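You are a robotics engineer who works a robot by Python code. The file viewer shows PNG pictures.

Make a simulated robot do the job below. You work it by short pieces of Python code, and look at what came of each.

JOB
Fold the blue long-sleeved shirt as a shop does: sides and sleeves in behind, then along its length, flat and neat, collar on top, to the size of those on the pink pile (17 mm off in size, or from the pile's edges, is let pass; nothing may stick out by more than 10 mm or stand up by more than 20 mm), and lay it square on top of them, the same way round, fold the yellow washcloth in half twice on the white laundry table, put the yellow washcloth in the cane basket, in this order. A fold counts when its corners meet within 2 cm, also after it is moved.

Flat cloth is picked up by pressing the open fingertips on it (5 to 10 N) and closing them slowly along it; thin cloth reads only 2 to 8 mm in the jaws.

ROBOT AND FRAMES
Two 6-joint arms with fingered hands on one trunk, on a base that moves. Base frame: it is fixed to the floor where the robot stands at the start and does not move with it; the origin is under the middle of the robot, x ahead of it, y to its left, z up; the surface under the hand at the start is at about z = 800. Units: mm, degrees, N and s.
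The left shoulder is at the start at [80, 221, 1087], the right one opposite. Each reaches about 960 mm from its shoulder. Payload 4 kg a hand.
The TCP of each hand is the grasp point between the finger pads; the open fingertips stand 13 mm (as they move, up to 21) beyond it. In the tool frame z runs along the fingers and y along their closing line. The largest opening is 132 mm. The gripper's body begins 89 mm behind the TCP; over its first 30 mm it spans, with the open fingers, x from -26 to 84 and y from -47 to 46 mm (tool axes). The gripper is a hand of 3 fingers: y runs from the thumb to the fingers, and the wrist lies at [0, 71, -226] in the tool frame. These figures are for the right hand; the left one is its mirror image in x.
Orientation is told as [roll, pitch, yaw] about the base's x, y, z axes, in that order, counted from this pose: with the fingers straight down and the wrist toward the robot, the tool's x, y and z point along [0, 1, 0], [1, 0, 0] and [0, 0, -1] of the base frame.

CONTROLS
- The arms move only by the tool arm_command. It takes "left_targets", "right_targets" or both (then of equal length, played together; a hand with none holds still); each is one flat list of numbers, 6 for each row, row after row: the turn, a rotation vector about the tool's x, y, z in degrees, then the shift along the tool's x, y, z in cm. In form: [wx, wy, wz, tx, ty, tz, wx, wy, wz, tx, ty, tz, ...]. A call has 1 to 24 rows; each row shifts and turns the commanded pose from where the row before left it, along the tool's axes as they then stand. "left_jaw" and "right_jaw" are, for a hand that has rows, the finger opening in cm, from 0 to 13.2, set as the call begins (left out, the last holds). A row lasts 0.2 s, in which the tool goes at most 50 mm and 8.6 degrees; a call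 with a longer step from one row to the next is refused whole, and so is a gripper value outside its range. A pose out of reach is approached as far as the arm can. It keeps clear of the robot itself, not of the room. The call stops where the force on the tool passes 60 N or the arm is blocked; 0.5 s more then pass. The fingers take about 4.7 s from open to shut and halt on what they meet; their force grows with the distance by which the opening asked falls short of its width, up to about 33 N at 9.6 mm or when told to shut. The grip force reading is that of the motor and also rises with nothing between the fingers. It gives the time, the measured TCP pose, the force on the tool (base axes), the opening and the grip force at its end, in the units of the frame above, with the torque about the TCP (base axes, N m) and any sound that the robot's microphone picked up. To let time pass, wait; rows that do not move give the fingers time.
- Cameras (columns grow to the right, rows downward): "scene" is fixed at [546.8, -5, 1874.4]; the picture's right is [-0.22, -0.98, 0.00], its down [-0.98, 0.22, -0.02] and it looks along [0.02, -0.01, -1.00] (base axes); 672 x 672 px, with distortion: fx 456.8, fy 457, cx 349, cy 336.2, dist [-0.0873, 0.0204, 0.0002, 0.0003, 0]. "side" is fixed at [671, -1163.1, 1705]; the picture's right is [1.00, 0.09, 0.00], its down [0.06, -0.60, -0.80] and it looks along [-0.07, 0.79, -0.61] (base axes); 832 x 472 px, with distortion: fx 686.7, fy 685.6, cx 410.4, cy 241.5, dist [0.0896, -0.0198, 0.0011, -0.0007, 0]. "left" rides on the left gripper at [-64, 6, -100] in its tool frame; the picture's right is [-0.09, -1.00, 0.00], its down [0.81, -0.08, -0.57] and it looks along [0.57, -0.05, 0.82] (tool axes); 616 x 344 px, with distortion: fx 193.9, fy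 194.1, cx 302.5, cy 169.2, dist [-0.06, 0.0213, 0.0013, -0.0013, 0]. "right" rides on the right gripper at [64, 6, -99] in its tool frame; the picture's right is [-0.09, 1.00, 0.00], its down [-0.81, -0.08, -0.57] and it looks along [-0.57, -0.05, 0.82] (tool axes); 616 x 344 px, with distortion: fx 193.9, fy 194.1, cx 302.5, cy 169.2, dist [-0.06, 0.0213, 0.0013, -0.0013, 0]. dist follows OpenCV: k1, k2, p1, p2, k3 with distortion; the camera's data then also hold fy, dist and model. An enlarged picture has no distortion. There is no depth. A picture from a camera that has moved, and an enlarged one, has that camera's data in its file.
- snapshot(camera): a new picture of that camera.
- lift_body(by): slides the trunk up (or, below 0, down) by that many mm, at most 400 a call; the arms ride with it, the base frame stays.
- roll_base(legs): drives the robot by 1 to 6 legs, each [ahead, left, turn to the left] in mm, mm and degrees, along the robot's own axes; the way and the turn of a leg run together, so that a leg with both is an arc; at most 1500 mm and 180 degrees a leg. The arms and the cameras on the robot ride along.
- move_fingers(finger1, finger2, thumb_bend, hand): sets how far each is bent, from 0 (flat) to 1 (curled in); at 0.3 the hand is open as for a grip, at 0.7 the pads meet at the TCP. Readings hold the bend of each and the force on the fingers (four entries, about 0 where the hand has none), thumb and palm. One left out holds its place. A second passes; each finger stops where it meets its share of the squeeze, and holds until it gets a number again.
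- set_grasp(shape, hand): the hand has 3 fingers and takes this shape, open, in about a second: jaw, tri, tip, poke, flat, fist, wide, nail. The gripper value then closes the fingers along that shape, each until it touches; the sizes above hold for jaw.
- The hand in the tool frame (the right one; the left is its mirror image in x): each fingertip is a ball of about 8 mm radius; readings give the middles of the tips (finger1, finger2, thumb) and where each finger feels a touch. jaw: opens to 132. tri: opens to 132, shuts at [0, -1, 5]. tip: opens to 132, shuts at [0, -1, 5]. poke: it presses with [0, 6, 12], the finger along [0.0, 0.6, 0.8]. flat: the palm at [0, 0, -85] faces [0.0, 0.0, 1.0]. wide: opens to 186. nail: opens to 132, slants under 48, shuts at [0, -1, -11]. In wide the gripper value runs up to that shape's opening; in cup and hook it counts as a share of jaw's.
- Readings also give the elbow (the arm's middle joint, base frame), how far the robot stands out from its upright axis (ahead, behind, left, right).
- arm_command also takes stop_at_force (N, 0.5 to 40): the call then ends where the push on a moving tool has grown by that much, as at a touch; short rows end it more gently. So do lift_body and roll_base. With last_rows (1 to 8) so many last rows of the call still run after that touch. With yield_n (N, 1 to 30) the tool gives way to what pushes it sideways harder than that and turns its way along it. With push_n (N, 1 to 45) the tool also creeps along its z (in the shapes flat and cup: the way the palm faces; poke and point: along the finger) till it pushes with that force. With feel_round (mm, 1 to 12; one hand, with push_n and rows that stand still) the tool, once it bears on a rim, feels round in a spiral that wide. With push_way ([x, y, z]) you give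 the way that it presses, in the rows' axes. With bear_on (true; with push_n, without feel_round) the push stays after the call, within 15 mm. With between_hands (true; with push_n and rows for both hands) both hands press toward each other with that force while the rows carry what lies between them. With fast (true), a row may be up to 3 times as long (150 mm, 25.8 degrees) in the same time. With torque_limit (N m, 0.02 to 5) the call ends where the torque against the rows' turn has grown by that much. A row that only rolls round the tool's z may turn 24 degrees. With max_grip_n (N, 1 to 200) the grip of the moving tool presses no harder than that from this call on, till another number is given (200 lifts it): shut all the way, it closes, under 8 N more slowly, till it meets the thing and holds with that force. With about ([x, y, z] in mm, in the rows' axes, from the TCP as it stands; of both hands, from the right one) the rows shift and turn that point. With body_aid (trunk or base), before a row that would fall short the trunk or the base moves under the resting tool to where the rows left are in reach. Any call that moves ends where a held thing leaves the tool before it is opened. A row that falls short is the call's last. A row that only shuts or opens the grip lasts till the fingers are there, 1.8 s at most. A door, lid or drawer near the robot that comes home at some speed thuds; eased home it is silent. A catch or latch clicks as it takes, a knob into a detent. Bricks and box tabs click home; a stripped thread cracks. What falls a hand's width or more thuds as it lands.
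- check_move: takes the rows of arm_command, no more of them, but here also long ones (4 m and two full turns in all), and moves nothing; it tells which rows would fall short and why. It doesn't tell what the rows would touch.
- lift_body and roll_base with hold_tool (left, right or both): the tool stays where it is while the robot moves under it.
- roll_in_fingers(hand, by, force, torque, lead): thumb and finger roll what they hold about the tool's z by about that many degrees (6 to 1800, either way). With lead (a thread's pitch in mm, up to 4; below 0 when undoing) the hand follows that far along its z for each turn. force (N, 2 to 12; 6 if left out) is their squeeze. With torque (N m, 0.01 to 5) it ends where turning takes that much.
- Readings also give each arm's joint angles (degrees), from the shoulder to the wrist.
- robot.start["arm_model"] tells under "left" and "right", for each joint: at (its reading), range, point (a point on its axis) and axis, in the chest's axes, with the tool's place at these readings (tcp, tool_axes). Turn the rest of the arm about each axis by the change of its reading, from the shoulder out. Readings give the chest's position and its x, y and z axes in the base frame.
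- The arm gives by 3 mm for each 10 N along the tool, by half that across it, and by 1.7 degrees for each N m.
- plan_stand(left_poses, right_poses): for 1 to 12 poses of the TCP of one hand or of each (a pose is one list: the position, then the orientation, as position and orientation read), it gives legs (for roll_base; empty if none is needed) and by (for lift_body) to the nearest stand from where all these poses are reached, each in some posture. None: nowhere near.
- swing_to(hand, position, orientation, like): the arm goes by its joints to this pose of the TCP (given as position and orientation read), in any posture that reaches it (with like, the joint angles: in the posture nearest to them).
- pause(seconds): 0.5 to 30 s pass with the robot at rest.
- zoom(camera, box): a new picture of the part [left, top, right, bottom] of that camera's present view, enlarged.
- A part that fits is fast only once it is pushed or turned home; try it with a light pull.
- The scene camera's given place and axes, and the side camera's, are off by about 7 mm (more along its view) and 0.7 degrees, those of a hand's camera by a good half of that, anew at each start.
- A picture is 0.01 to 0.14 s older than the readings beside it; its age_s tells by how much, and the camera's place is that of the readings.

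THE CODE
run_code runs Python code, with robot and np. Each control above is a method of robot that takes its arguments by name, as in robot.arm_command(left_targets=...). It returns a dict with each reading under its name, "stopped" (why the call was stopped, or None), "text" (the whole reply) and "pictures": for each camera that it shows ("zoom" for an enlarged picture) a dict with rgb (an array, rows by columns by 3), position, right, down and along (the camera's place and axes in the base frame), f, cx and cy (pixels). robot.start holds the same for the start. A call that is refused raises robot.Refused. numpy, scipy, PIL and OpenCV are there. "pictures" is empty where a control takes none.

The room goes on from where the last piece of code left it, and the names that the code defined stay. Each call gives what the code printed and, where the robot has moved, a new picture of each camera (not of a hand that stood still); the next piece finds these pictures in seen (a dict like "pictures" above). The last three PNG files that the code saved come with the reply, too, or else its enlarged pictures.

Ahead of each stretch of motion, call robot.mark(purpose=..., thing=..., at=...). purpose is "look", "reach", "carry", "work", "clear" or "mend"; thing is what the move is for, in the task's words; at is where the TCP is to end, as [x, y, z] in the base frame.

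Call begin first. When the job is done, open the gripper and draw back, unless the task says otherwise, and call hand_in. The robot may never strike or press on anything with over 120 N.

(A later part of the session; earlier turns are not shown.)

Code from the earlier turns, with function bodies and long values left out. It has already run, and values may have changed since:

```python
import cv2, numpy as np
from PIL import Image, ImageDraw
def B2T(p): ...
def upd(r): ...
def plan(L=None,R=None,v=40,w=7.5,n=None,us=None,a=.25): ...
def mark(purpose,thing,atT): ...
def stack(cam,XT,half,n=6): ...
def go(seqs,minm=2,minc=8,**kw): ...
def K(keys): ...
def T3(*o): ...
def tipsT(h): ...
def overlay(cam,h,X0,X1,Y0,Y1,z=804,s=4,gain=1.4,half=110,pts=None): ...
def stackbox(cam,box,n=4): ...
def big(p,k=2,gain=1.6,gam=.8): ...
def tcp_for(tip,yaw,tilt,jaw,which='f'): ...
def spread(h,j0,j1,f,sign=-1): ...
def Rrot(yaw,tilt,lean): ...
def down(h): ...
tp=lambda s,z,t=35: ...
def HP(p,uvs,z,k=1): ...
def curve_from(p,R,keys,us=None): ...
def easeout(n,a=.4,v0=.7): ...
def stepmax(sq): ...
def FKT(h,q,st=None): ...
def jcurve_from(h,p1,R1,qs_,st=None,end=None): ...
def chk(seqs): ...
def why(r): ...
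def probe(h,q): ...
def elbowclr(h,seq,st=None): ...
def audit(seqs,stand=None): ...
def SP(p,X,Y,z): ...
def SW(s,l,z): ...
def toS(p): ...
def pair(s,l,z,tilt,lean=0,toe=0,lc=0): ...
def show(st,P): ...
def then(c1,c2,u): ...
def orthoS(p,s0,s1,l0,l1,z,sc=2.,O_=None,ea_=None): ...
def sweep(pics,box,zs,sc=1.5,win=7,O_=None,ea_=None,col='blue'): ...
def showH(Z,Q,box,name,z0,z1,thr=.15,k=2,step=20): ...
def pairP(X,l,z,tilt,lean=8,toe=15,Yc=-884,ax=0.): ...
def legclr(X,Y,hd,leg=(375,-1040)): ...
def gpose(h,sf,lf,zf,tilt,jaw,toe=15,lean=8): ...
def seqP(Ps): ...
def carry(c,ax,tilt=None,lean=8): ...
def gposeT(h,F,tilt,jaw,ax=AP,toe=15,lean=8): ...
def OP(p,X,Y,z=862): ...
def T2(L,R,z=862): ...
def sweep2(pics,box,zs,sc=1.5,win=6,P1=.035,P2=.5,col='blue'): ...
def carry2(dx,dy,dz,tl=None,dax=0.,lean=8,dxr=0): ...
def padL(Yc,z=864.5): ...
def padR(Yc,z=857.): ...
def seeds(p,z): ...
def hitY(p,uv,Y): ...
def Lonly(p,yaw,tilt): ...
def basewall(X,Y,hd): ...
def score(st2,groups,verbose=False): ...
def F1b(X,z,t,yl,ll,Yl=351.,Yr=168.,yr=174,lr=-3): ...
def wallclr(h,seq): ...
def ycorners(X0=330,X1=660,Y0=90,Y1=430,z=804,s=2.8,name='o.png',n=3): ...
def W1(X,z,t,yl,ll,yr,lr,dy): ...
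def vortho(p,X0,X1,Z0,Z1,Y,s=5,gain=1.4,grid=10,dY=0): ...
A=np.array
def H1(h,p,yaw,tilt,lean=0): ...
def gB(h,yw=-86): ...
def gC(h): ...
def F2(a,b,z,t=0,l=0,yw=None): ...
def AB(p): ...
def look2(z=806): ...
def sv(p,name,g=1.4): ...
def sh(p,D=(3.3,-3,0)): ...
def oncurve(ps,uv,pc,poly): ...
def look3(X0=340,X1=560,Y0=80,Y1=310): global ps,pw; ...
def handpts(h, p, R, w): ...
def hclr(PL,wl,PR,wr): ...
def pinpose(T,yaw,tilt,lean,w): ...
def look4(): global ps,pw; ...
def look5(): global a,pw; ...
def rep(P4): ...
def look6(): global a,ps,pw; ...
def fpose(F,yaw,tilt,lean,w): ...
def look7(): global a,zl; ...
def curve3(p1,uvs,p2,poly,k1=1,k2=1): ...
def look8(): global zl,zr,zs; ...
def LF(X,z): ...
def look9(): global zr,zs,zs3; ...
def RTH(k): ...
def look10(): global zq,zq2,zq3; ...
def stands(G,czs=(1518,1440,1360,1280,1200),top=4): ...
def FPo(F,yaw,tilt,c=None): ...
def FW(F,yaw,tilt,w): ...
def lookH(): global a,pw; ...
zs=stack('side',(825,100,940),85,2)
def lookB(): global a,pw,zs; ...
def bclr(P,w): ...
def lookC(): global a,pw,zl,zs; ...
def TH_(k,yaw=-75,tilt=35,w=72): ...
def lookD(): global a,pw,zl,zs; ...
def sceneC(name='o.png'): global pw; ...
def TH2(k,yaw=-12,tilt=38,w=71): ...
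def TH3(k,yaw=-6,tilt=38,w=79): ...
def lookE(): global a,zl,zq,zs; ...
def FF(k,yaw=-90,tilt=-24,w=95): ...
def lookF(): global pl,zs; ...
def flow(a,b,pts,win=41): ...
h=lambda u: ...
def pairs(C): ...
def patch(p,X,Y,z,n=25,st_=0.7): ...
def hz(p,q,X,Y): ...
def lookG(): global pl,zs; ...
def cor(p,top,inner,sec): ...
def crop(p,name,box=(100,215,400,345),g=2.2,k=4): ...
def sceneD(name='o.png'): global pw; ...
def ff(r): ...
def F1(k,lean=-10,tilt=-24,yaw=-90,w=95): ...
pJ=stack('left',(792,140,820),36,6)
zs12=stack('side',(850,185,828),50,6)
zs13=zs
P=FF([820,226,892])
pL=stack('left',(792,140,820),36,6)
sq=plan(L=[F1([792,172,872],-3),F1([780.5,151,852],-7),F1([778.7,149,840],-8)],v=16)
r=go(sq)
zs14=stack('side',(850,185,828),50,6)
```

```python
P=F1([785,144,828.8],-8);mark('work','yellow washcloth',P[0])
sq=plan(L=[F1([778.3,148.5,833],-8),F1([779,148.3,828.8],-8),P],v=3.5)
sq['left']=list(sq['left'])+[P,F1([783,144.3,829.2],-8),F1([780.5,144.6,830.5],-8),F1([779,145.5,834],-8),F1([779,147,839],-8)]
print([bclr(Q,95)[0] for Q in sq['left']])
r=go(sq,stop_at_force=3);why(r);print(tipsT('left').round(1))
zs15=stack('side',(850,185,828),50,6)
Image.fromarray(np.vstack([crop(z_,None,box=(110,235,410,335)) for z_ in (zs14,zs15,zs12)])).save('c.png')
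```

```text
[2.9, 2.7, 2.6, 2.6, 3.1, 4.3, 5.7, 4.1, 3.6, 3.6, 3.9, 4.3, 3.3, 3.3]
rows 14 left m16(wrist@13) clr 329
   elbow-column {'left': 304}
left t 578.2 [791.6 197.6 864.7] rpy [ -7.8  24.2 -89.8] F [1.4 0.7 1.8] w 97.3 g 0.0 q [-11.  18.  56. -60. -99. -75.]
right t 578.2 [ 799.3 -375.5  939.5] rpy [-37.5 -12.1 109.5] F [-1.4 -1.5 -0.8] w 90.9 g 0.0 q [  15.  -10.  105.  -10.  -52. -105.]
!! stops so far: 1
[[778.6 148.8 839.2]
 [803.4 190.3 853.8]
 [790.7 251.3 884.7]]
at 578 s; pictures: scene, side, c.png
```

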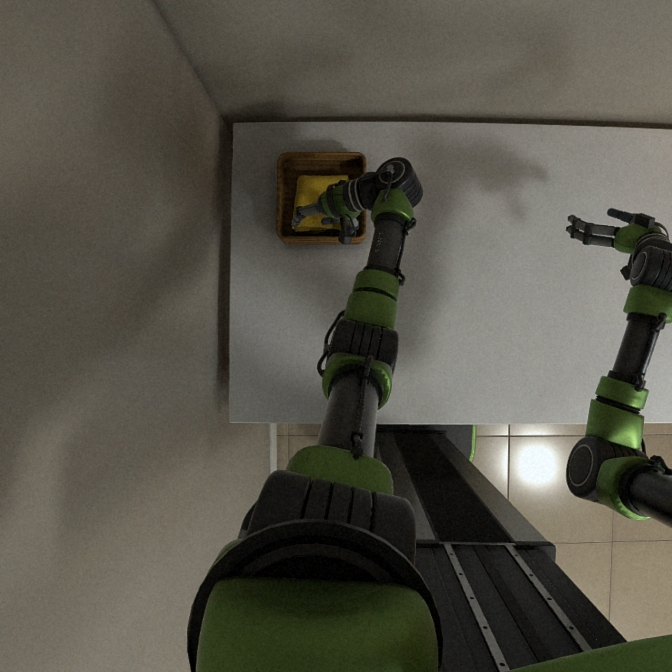

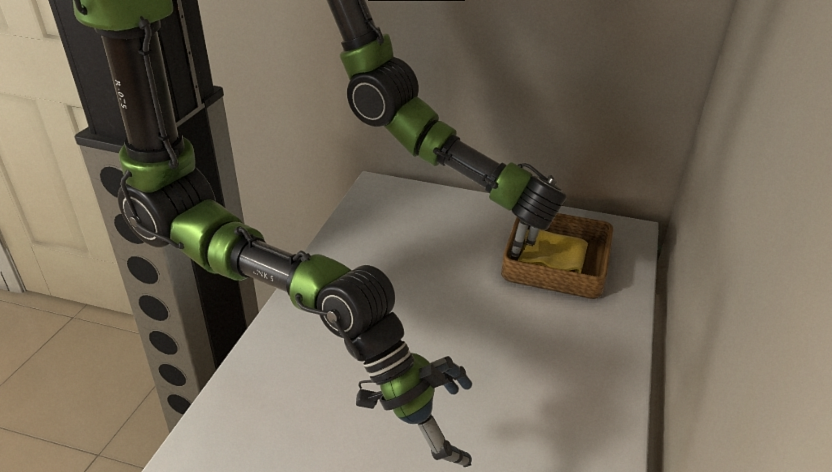

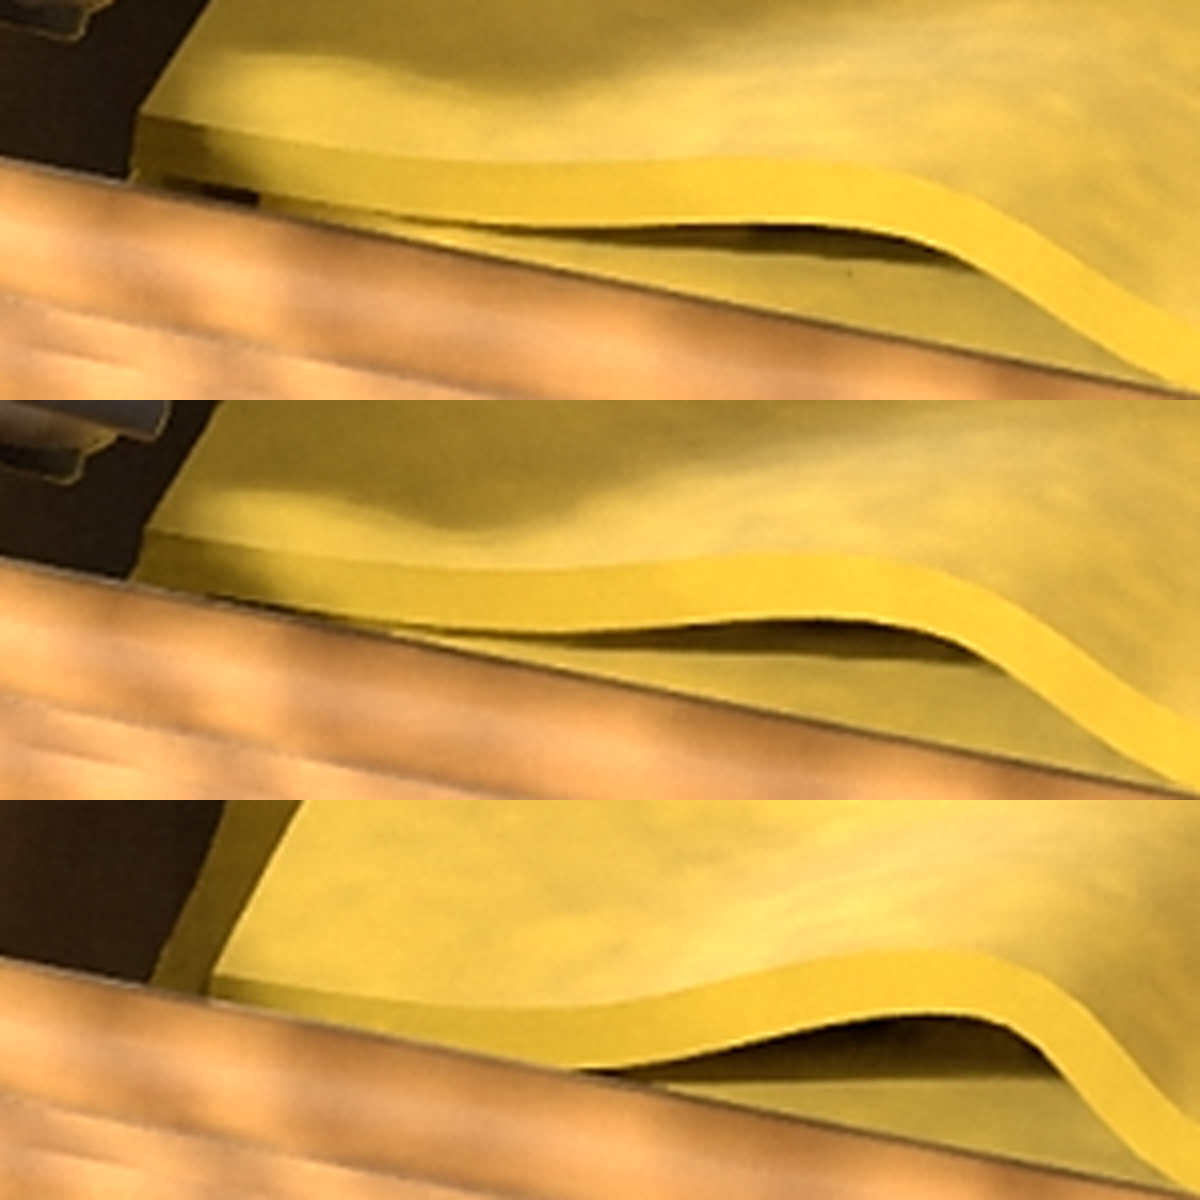

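```python
P=F1([787.7,144,829.3],-8);mark('work','yellow washcloth',P[0])
sq=plan(L=[F1([778.5,147,833],-8),F1([779.3,146.8,829],-8),P],v=3.5)
sq['left']=list(sq['left'])+[P,F1([785.5,144.2,829.5],-8),F1([783,144.4,830],-8),F1([780.5,144.8,831.5],-8),F1([779.5,145.5,835],-8),F1([779.5,147,840],-8)]
print([bclr(Q,95)[0] for Q in sq['left']])
r=go(sq,stop_at_force=3);why(r);print(tipsT('left').round(1))
zs16=stack('side',(850,185,828),50,6)
Image.fromarray(np.vstack([crop(z_,None,box=(110,235,410,335)) for z_ in (zs14,zs16,zs12)])).save('c.png')
```

```text
[3.1, 2.9, 2.8, 3.4, 4.9, 5.0, 4.0, 3.6, 3.6, 3.8, 4.0, 4.6, 3.8, 3.8]
rows 14 left m16(wrist@13) clr 329
   elbow-column {'left': 304}
left t 581.5 [792.2 197.4 865.7] rpy [ -7.8  24.2 -89.8] F [1.6 0.8 1.6] w 97.3 g 0.0 q [-11.  18.  56. -60. -99. -75.]
right t 581.5 [ 799.3 -375.5  939.5] rpy [-37.5 -12.1 109.5] F [-1.4 -1.1 -0.8] w 90.9 g 0.1 q [  15.  -10.  105.  -10.  -52. -105.]
!! stops so far: 1
[[779.3 148.6 840.2]
 [804.  190.1 854.8]
 [791.3 251.1 885.7]]
at 581 s; pictures: scene, side, c.png
```

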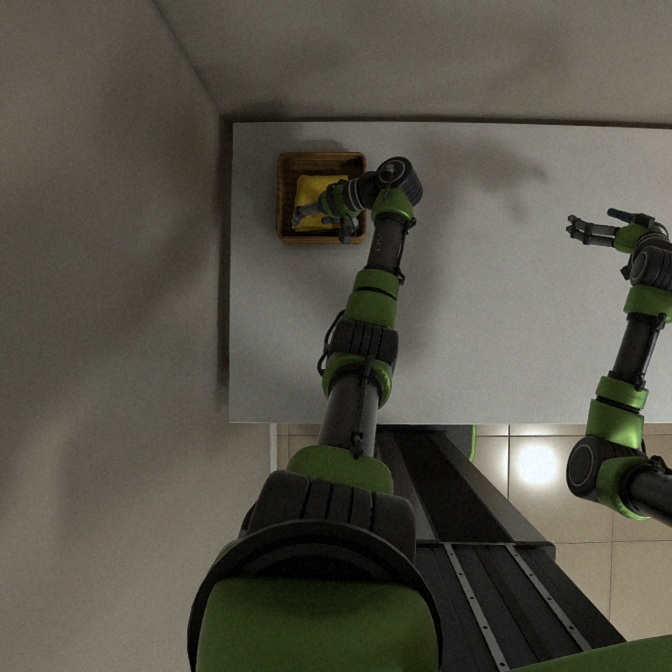

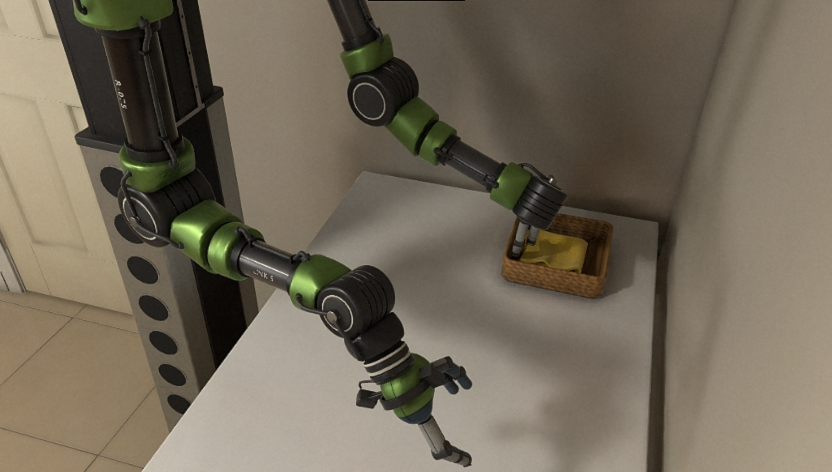

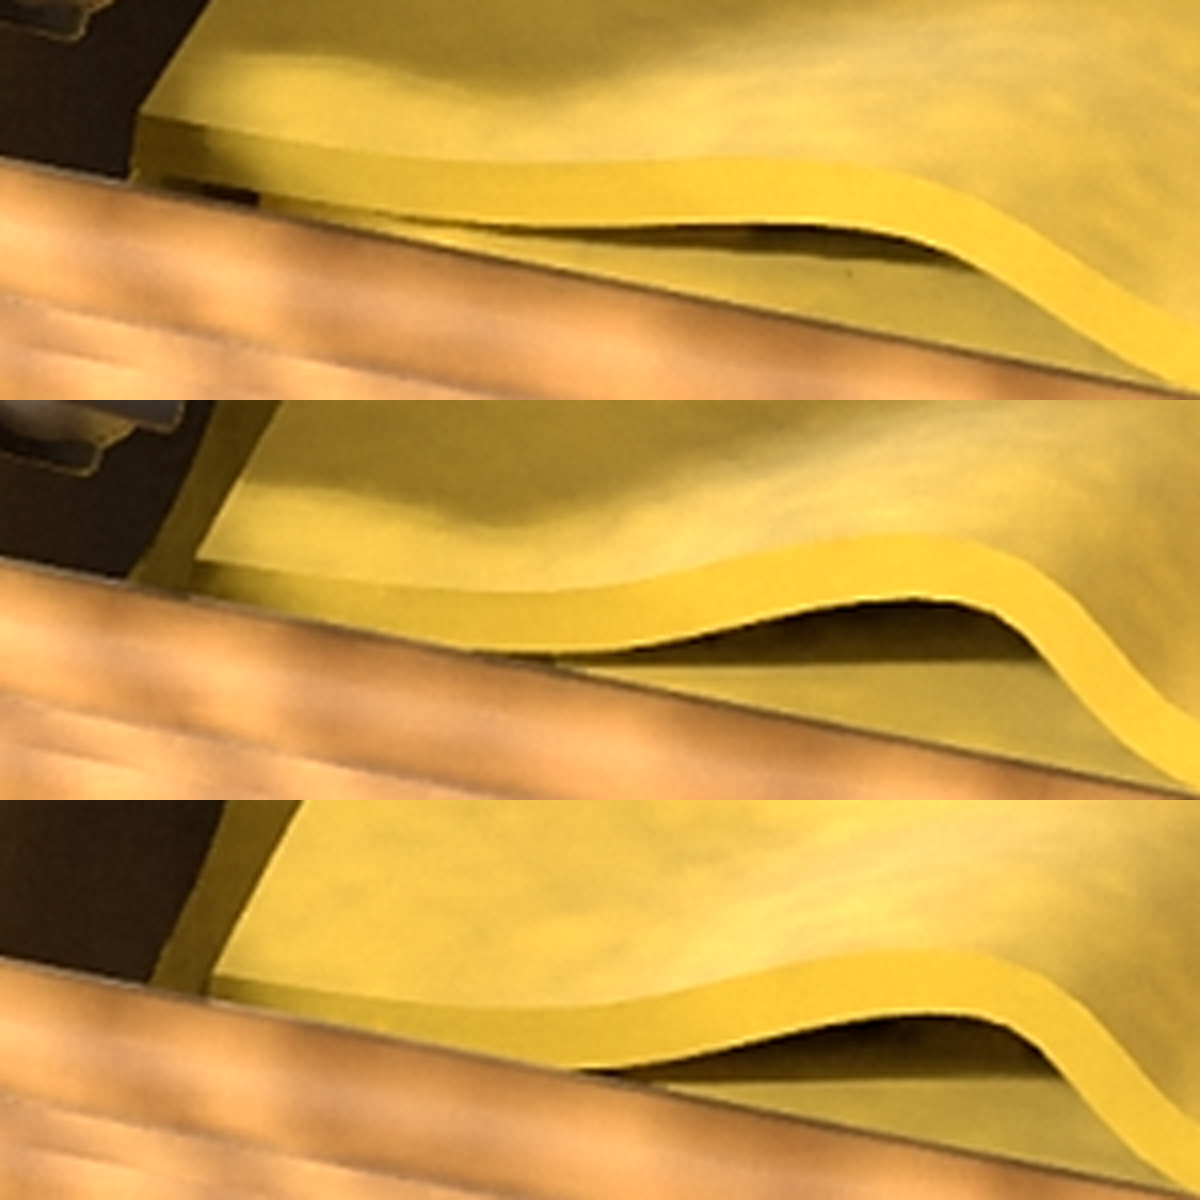

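```python
P=F1([822,156,866],0);mark('clear','yellow washcloth',P[0])
sq={'left':[F1([780.5,148.5,847],-8),F1([786,151,856],-7),F1([799,154,864],-4),F1([814,155.5,866],-1.5),P]}
print([bclr(Q,95)[0] for Q in sq['left']])
r=go(sq);why(r);print(tipsT('left').round(1))
zs17=stack('side',(850,185,828),50,6);sv(zs17,'zs.png',1.7)
pM=stack('left',(792,140,820),36,6);Image.fromarray(np.clip(pM['rgb']*2.3,0,255).astype(np.uint8)).resize((1232,692),Image.LANCZOS).save('q.png')
print(B2T(A(pM['position'])))
```

```text
[4.8, 10.3, 23.4, 33.1, 33.7]
rows 5 left m16(wrist@0) clr 329
   elbow-column {'left': 297}
left t 582.9 [835.7 205.7 893.7] rpy [ -0.3  24.  -90.2] F [0.8 0.8 1.8] w 97.3 g 0.1 q [-10.  18.  62. -62. -95. -76.]
right t 582.9 [ 799.4 -375.6  939.5] rpy [-37.5 -12.1 109.5] F [-1.2 -1.4 -0.8] w 90.9 g 0.0 q [  15.  -10.  105.  -10.  -52. -105.]
!! stops so far: 1
[[822.9 157.6 866.9]
 [848.3 197.6 884.2]
 [835.7 259.5 913.5]]
[773.6 160.8 981.3]
at 583 s; pictures: scene, left, side, zs.png, q.png
```

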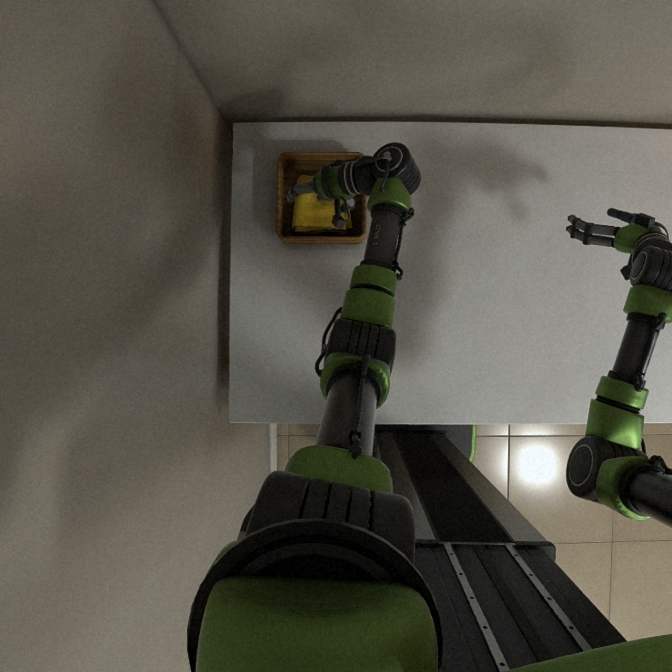

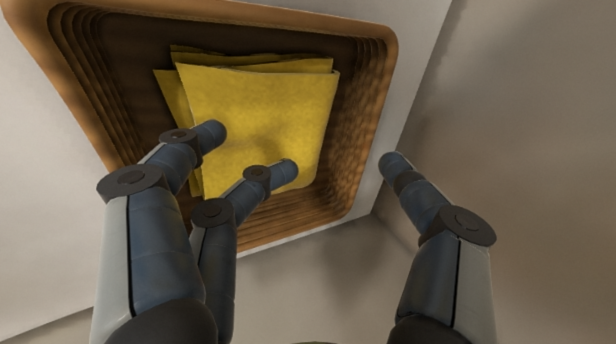

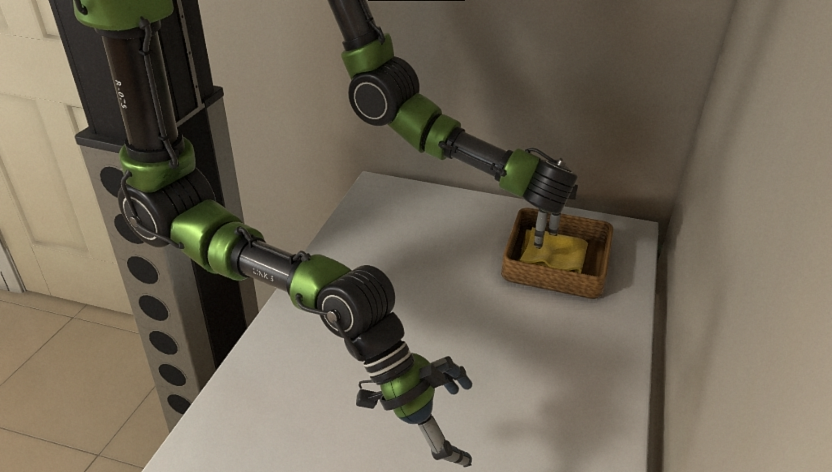

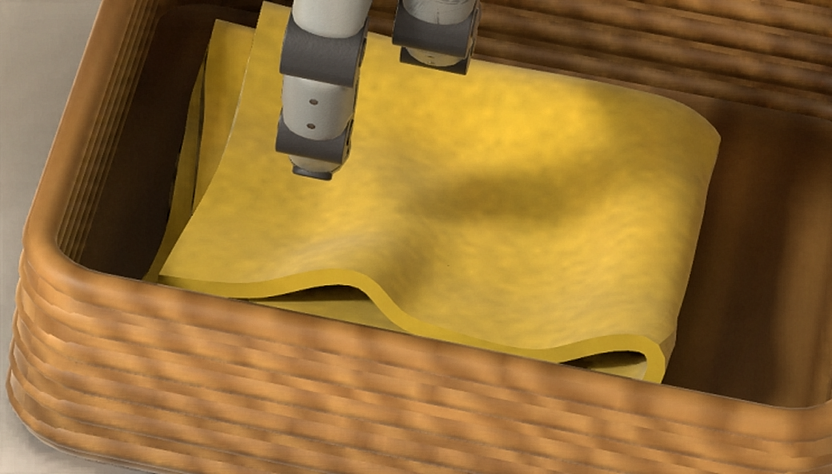

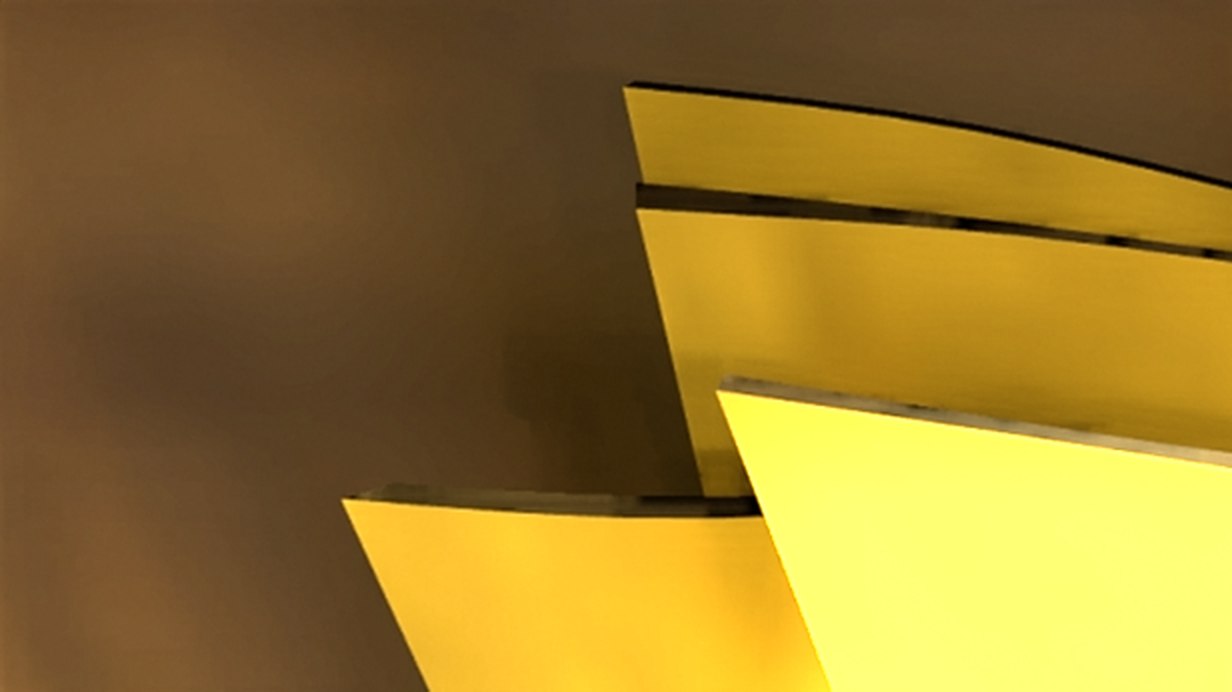

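```python
obs={'bottom':(((632,74),(623,87)),((692,62),(634,81))),'2nd':(((596,197),(636,208)),((639,166),(636,183))),'inner':(((297,470),(341,499)),((403,447),(393,485)))}
C4={}
for k,(u,l) in obs.items():
    a_=T3((pL,h(u[0])),(pM,h(u[1])));b_=T3((pL,h(l[0])),(pM,h(l[1])));C4[k]=(a_[0]+b_[0])/2;print(k,a_,b_,C4[k])
print('top with side',T3((sh(zs17),(159,274.5)),(pM,h((716,390)))),' earlier state, same way',T3((sh(zs12),(163.5,278)),(pJ,h((674,425)))))
zt=C4['bottom'][2]+18.2
C4['top']=(HP(pM,[(716,390)],zt+2.1,2)[0]+HP(pM,[(727,376)],zt-2.1,2)[0])/2
pairs(C4)
print('hump',HP(sh(zs17),[(340,269)],838),HP(sh(zs17),[(340,269)],840))
```

```text
bottom (array([783.6, 141.9, 812.3]), np.float64(0.2)) (array([783.7, 141.8, 807.9]), np.float64(0.2)) [783.7 141.9 810.1]
2nd (array([787.1, 142. , 819.2]), np.float64(0.3)) (array([786.6, 141.7, 814.9]), np.float64(0.3)) [786.9 141.8 817. ]
inner (array([797.1, 129.7, 820.2]), np.float64(0.5)) (array([797.2, 130.7, 816. ]), np.float64(0.6)) [797.2 130.2 818.1]
top with side (array([793.3, 144.3, 828.4]), np.float64(0.9))  earlier state, same way (array([794.4, 142.9, 828.5]), np.float64(1.2))
bottom 2nd [-3.2  0.  -7. ] plan 3.2 3D 7.7
bottom inner [-13.5  11.7  -8. ] plan 17.8 3D 19.5
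bottom top [ -8.4  -2.5 -18.2] plan 8.8 3D 20.2
2nd inner [-10.3  11.7  -1.1] plan 15.6 3D 15.6
2nd top [ -5.2  -2.6 -11.2] plan 5.8 3D 12.7
inner top [  5.1 -14.2 -10.2] plan 15.1 3D 18.2
hump [[837.2 149.4 838. ]] [[837.4 146.8 840. ]]
at 583 s; pictures: none, as the robot has not moved
```

```python
P=F1([836.5,149.5,843],0);mark('work','yellow washcloth',P[0])
sq=plan(L=[F1([835,150.5,854],0),P],v=6)
print([bclr(Q,95)[0] for Q in sq['left']])
r=go(sq,stop_at_force=3);why(r);print(tipsT('left').round(1))
zs18=stack('side',(850,185,828),50,6)
Image.fromarray(np.vstack([crop(z_,None,box=(110,235,410,335)) for z_ in (zs17,zs18)])).save('c.png')
pN=stack('left',(792,140,820),36,6);Image.fromarray(np.clip(pN['rgb']*2.3,0,255).astype(np.uint8)).resize((1232,692),Image.LANCZOS).save('q.png')
```

```text
[32.7, 29.4, 25.6, 21.9, 18.1, 14.7, 13.6]
rows 7 left m20(reach@6) clr 331
   elbow-column {'left': 307}
left t 584.7 [848.6 199.2 870.2] rpy [ -0.2  24.  -90.1] F [1.2 0.7 2.1] w 97.3 g 0.1 q [-10.  22.  51. -62. -92. -70.]
right t 584.7 [ 799.3 -375.6  939.5] rpy [-37.5 -12.1 109.5] F [-1.1 -1.3 -0.5] w 90.9 g 0.1 q [  15.  -10.  105.  -10.  -52. -105.]
!! stops so far: 1
[[835.9 151.1 843.3]
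 [861.2 191.2 860.8]
 [848.5 253.  890. ]]
at 585 s; pictures: scene, left, side, c.png, q.png
```

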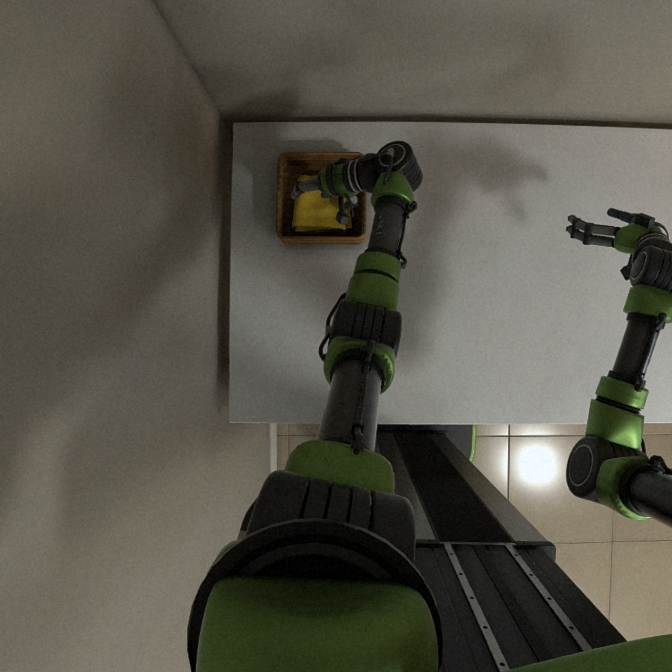

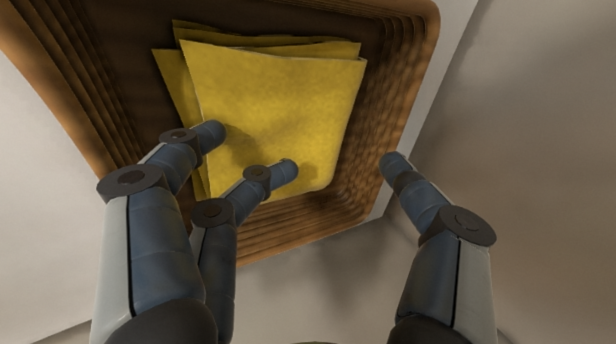

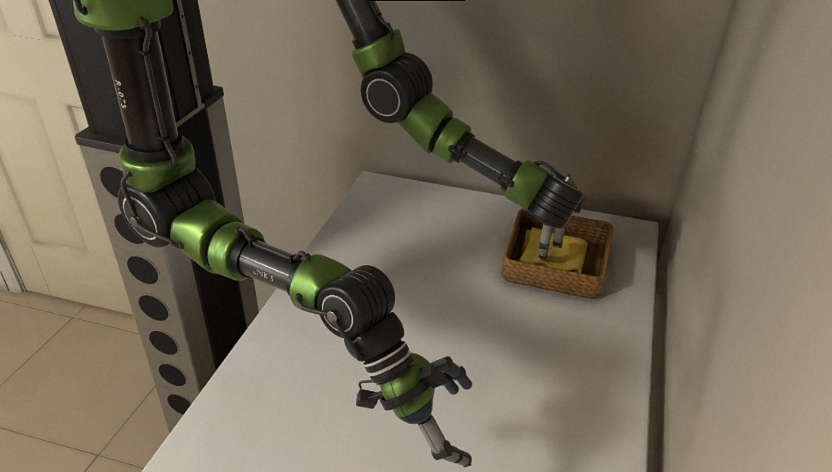

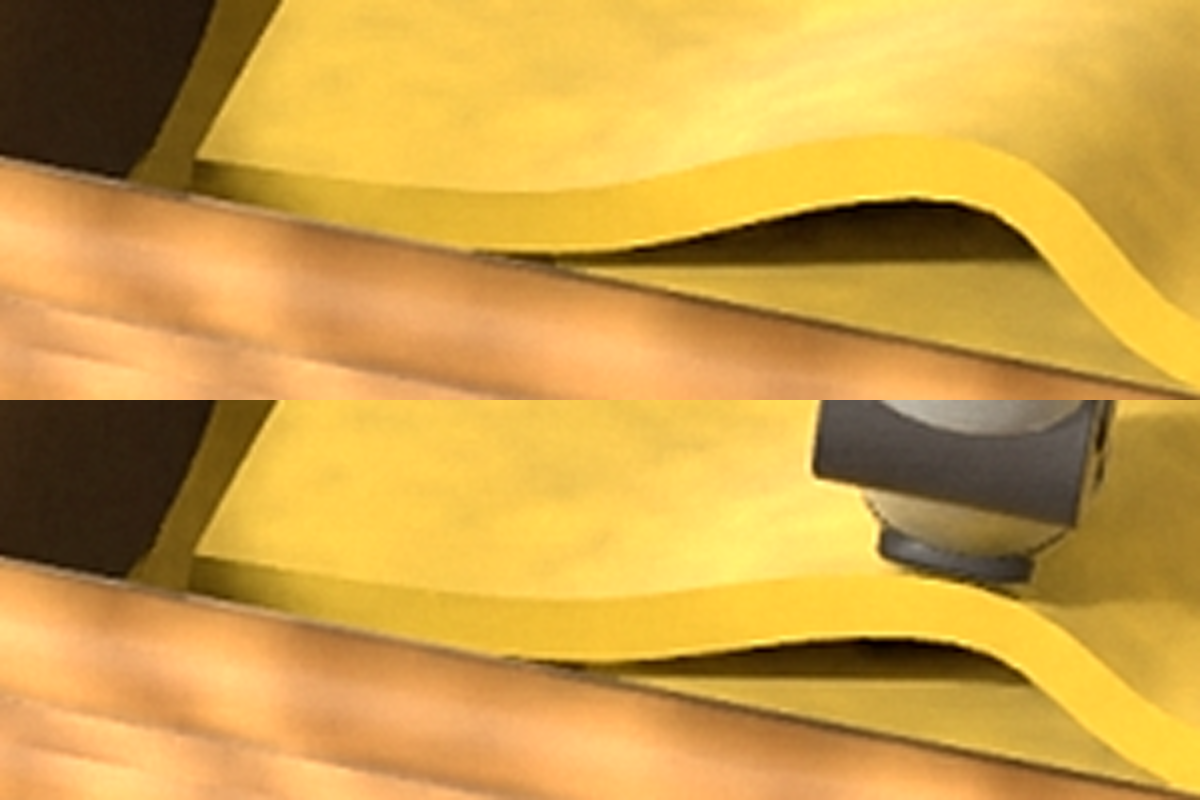

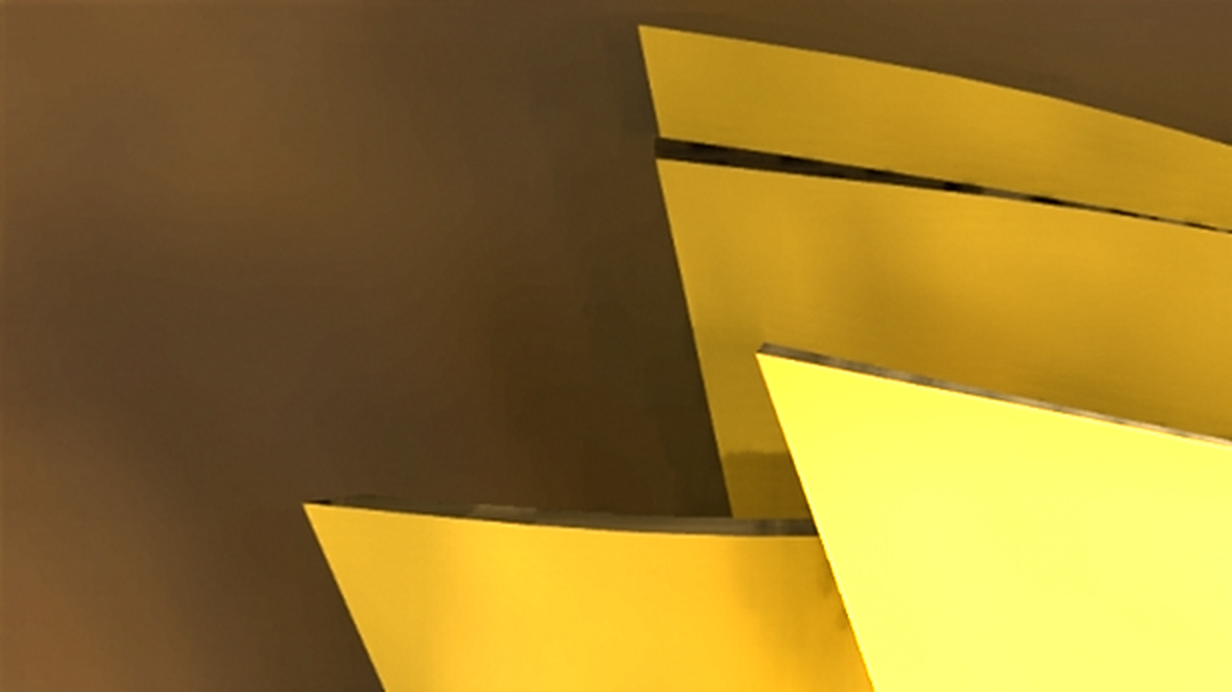

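```python
def rel(p,t,b,i):
    T_=HP(p,[t],830.3,2)[0];B_=HP(p,[b],812.1,2)[0];I_=HP(p,[i],820.4,2)[0];print('top-bottom',(T_-B_).round(1),'inner-bottom',(I_-B_).round(1),'inner-top',(I_-T_).round(1))
rel(pM,(716,390),(623,87),(341,499));rel(pN,(756,352),(637,25),(302,503))
P=F1([834.5,149.5,841],0);mark('work','yellow washcloth',P[0])
r=go(plan(L=[P],v=1.5),stop_at_force=3);why(r);print(tipsT('left').round(1))
zs19=stack('side',(850,185,828),50,6)
Image.fromarray(np.vstack([crop(z_,None,box=(110,235,410,335)) for z_ in (zs18,zs19)])).save('c.png')
pO=stack('left',(792,140,820),36,6);Image.fromarray(np.clip(pO['rgb']*2.3,0,255).astype(np.uint8)).resize((1232,692),Image.LANCZOS).save('q.png')
```

```text
top-bottom [ 8.3  2.5 18.2] inner-bottom [ 13.8 -12.1   8.3] inner-top [  5.5 -14.6  -9.9]
top-bottom [ 8.1  2.7 18.2] inner-bottom [ 13.7 -11.9   8.3] inner-top [  5.6 -14.6  -9.9]
rows 2 left m19(reach@0) clr 331
   elbow-column {'left': 328}
left t 585.4 [846.8 199.  868.6] rpy [  0.3  24.  -89.9] F [0.9 0.6 2.3] w 97.3 g 0.2 q [-10.  22.  51. -62. -92. -70.]
right t 585.4 [ 799.2 -375.5  939.5] rpy [-37.5 -12.1 109.5] F [-1.3 -1.2 -0.7] w 90.9 g 0.1 q [  15.  -10.  105.  -10.  -52. -105.]
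!! stops so far: 1
[[834.3 150.9 841.6]
 [859.5 191.  859.3]
 [846.6 252.8 888.4]]
at 585 s; pictures: scene, side, c.png, q.png
```

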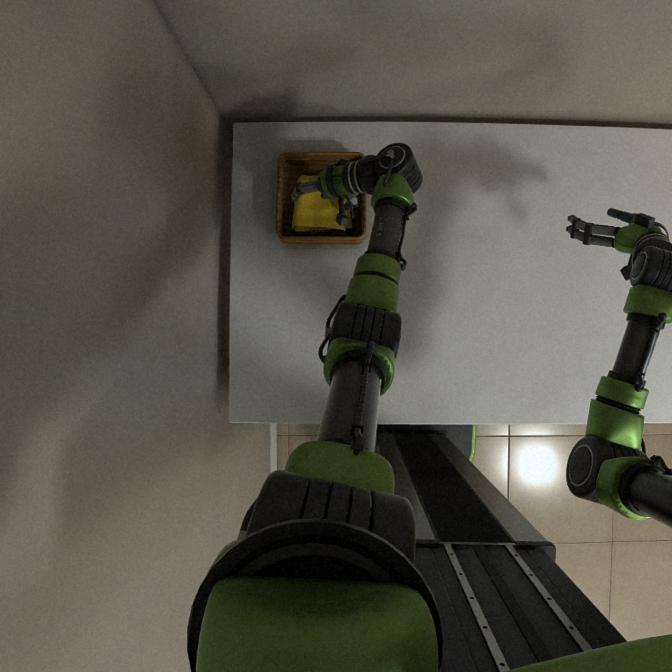

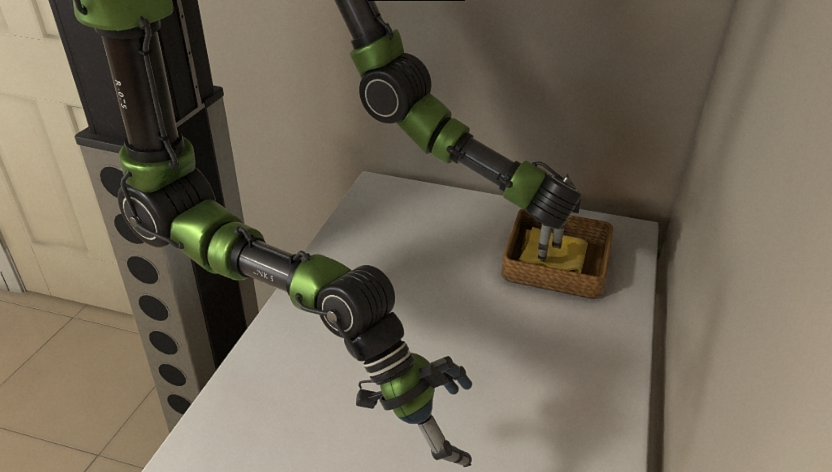

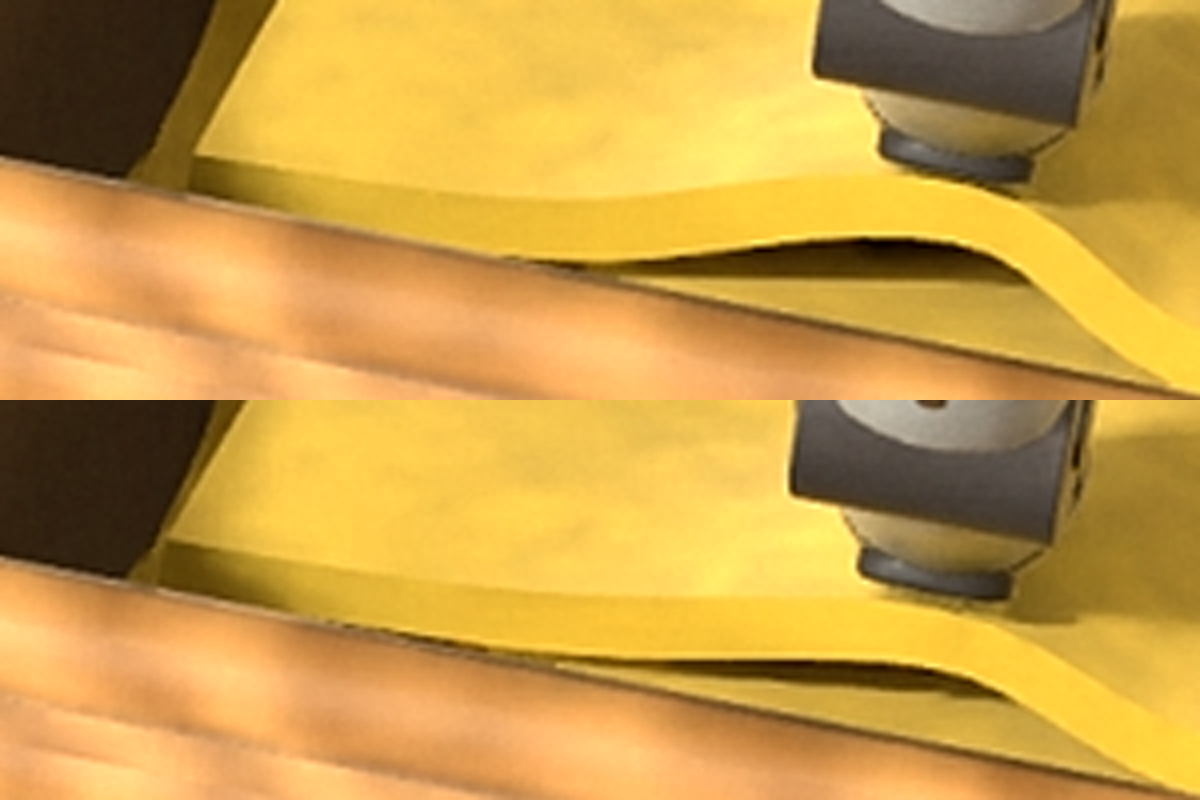

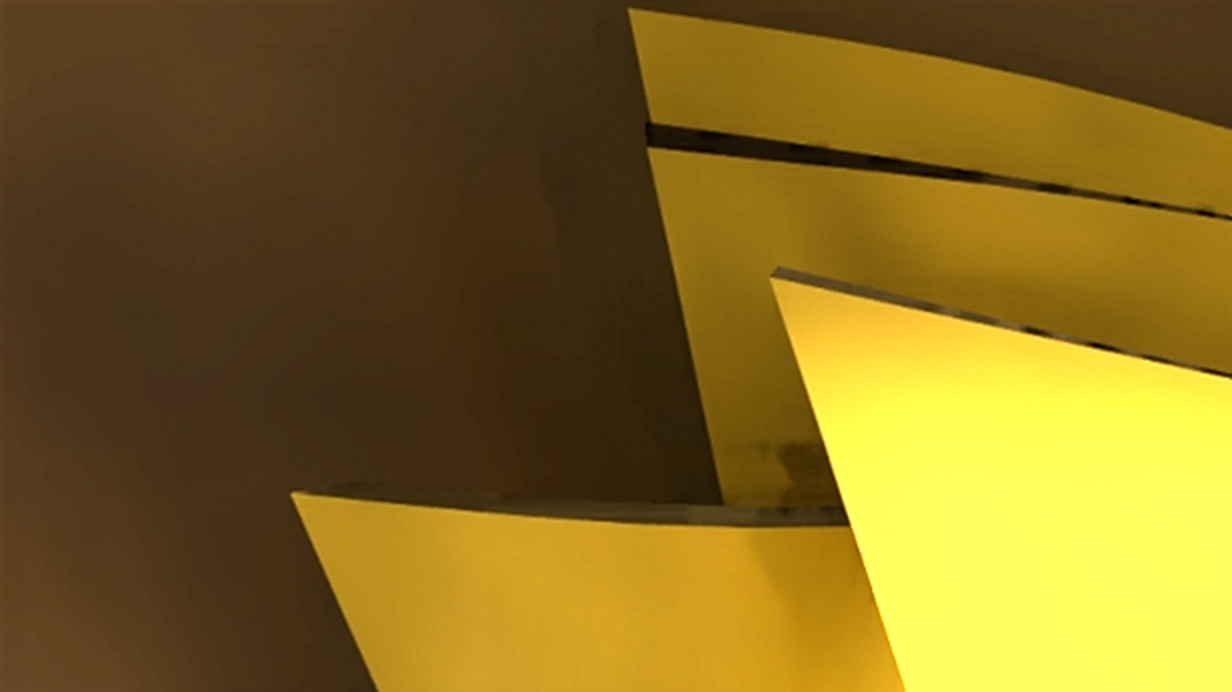

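```python
rel(pO,(769,276),(627,8),(290,492))
P=F1([824,146,882],0);mark('clear','yellow washcloth',P[0])
sq=plan(L=[F1([834.5,149.5,853],0),P],v=10)
print([bclr(Q,95)[0] for Q in sq['left']])
r=go(sq);why(r);print(tipsT('left').round(1))
zs20=stack('side',(850,185,828),50,6)
Image.fromarray(np.vstack([crop(z_,None,box=(110,235,410,335)) for z_ in (zs17,zs20)])).save('c.png')
pP=stack('left',(792,140,820),36,6);Image.fromarray(np.clip(pP['rgb']*2.3,0,255).astype(np.uint8)).resize((1232,692),Image.LANCZOS).save('q.png')
```

```text
top-bottom [ 6.3  3.6 18.2] inner-bottom [ 13.7 -11.9   8.3] inner-top [  7.4 -15.5  -9.9]
[14.3, 20.2, 26.1, 31.3, 35.4, 36.7]
rows 6 left m18(wrist@5) clr 329
   elbow-column {'left': 301}
left t 587.0 [836.1 195.5 909.2] rpy [  0.2  24.  -90. ] F [1.2 0.8 1.7] w 97.3 g 0.0 q [-11.  17.  65. -62. -97. -78.]
right t 587.0 [ 799.2 -375.6  939.5] rpy [-37.5 -12.1 109.5] F [-1.3 -1.4 -1. ] w 90.9 g 0.1 q [  15.  -10.  105.  -10.  -52. -105.]
!! stops so far: 1
[[823.6 147.4 882.3]
 [848.8 187.4 899.8]
 [836.  249.3 929. ]]
at 587 s; pictures: scene, left, side, c.png, q.png
```

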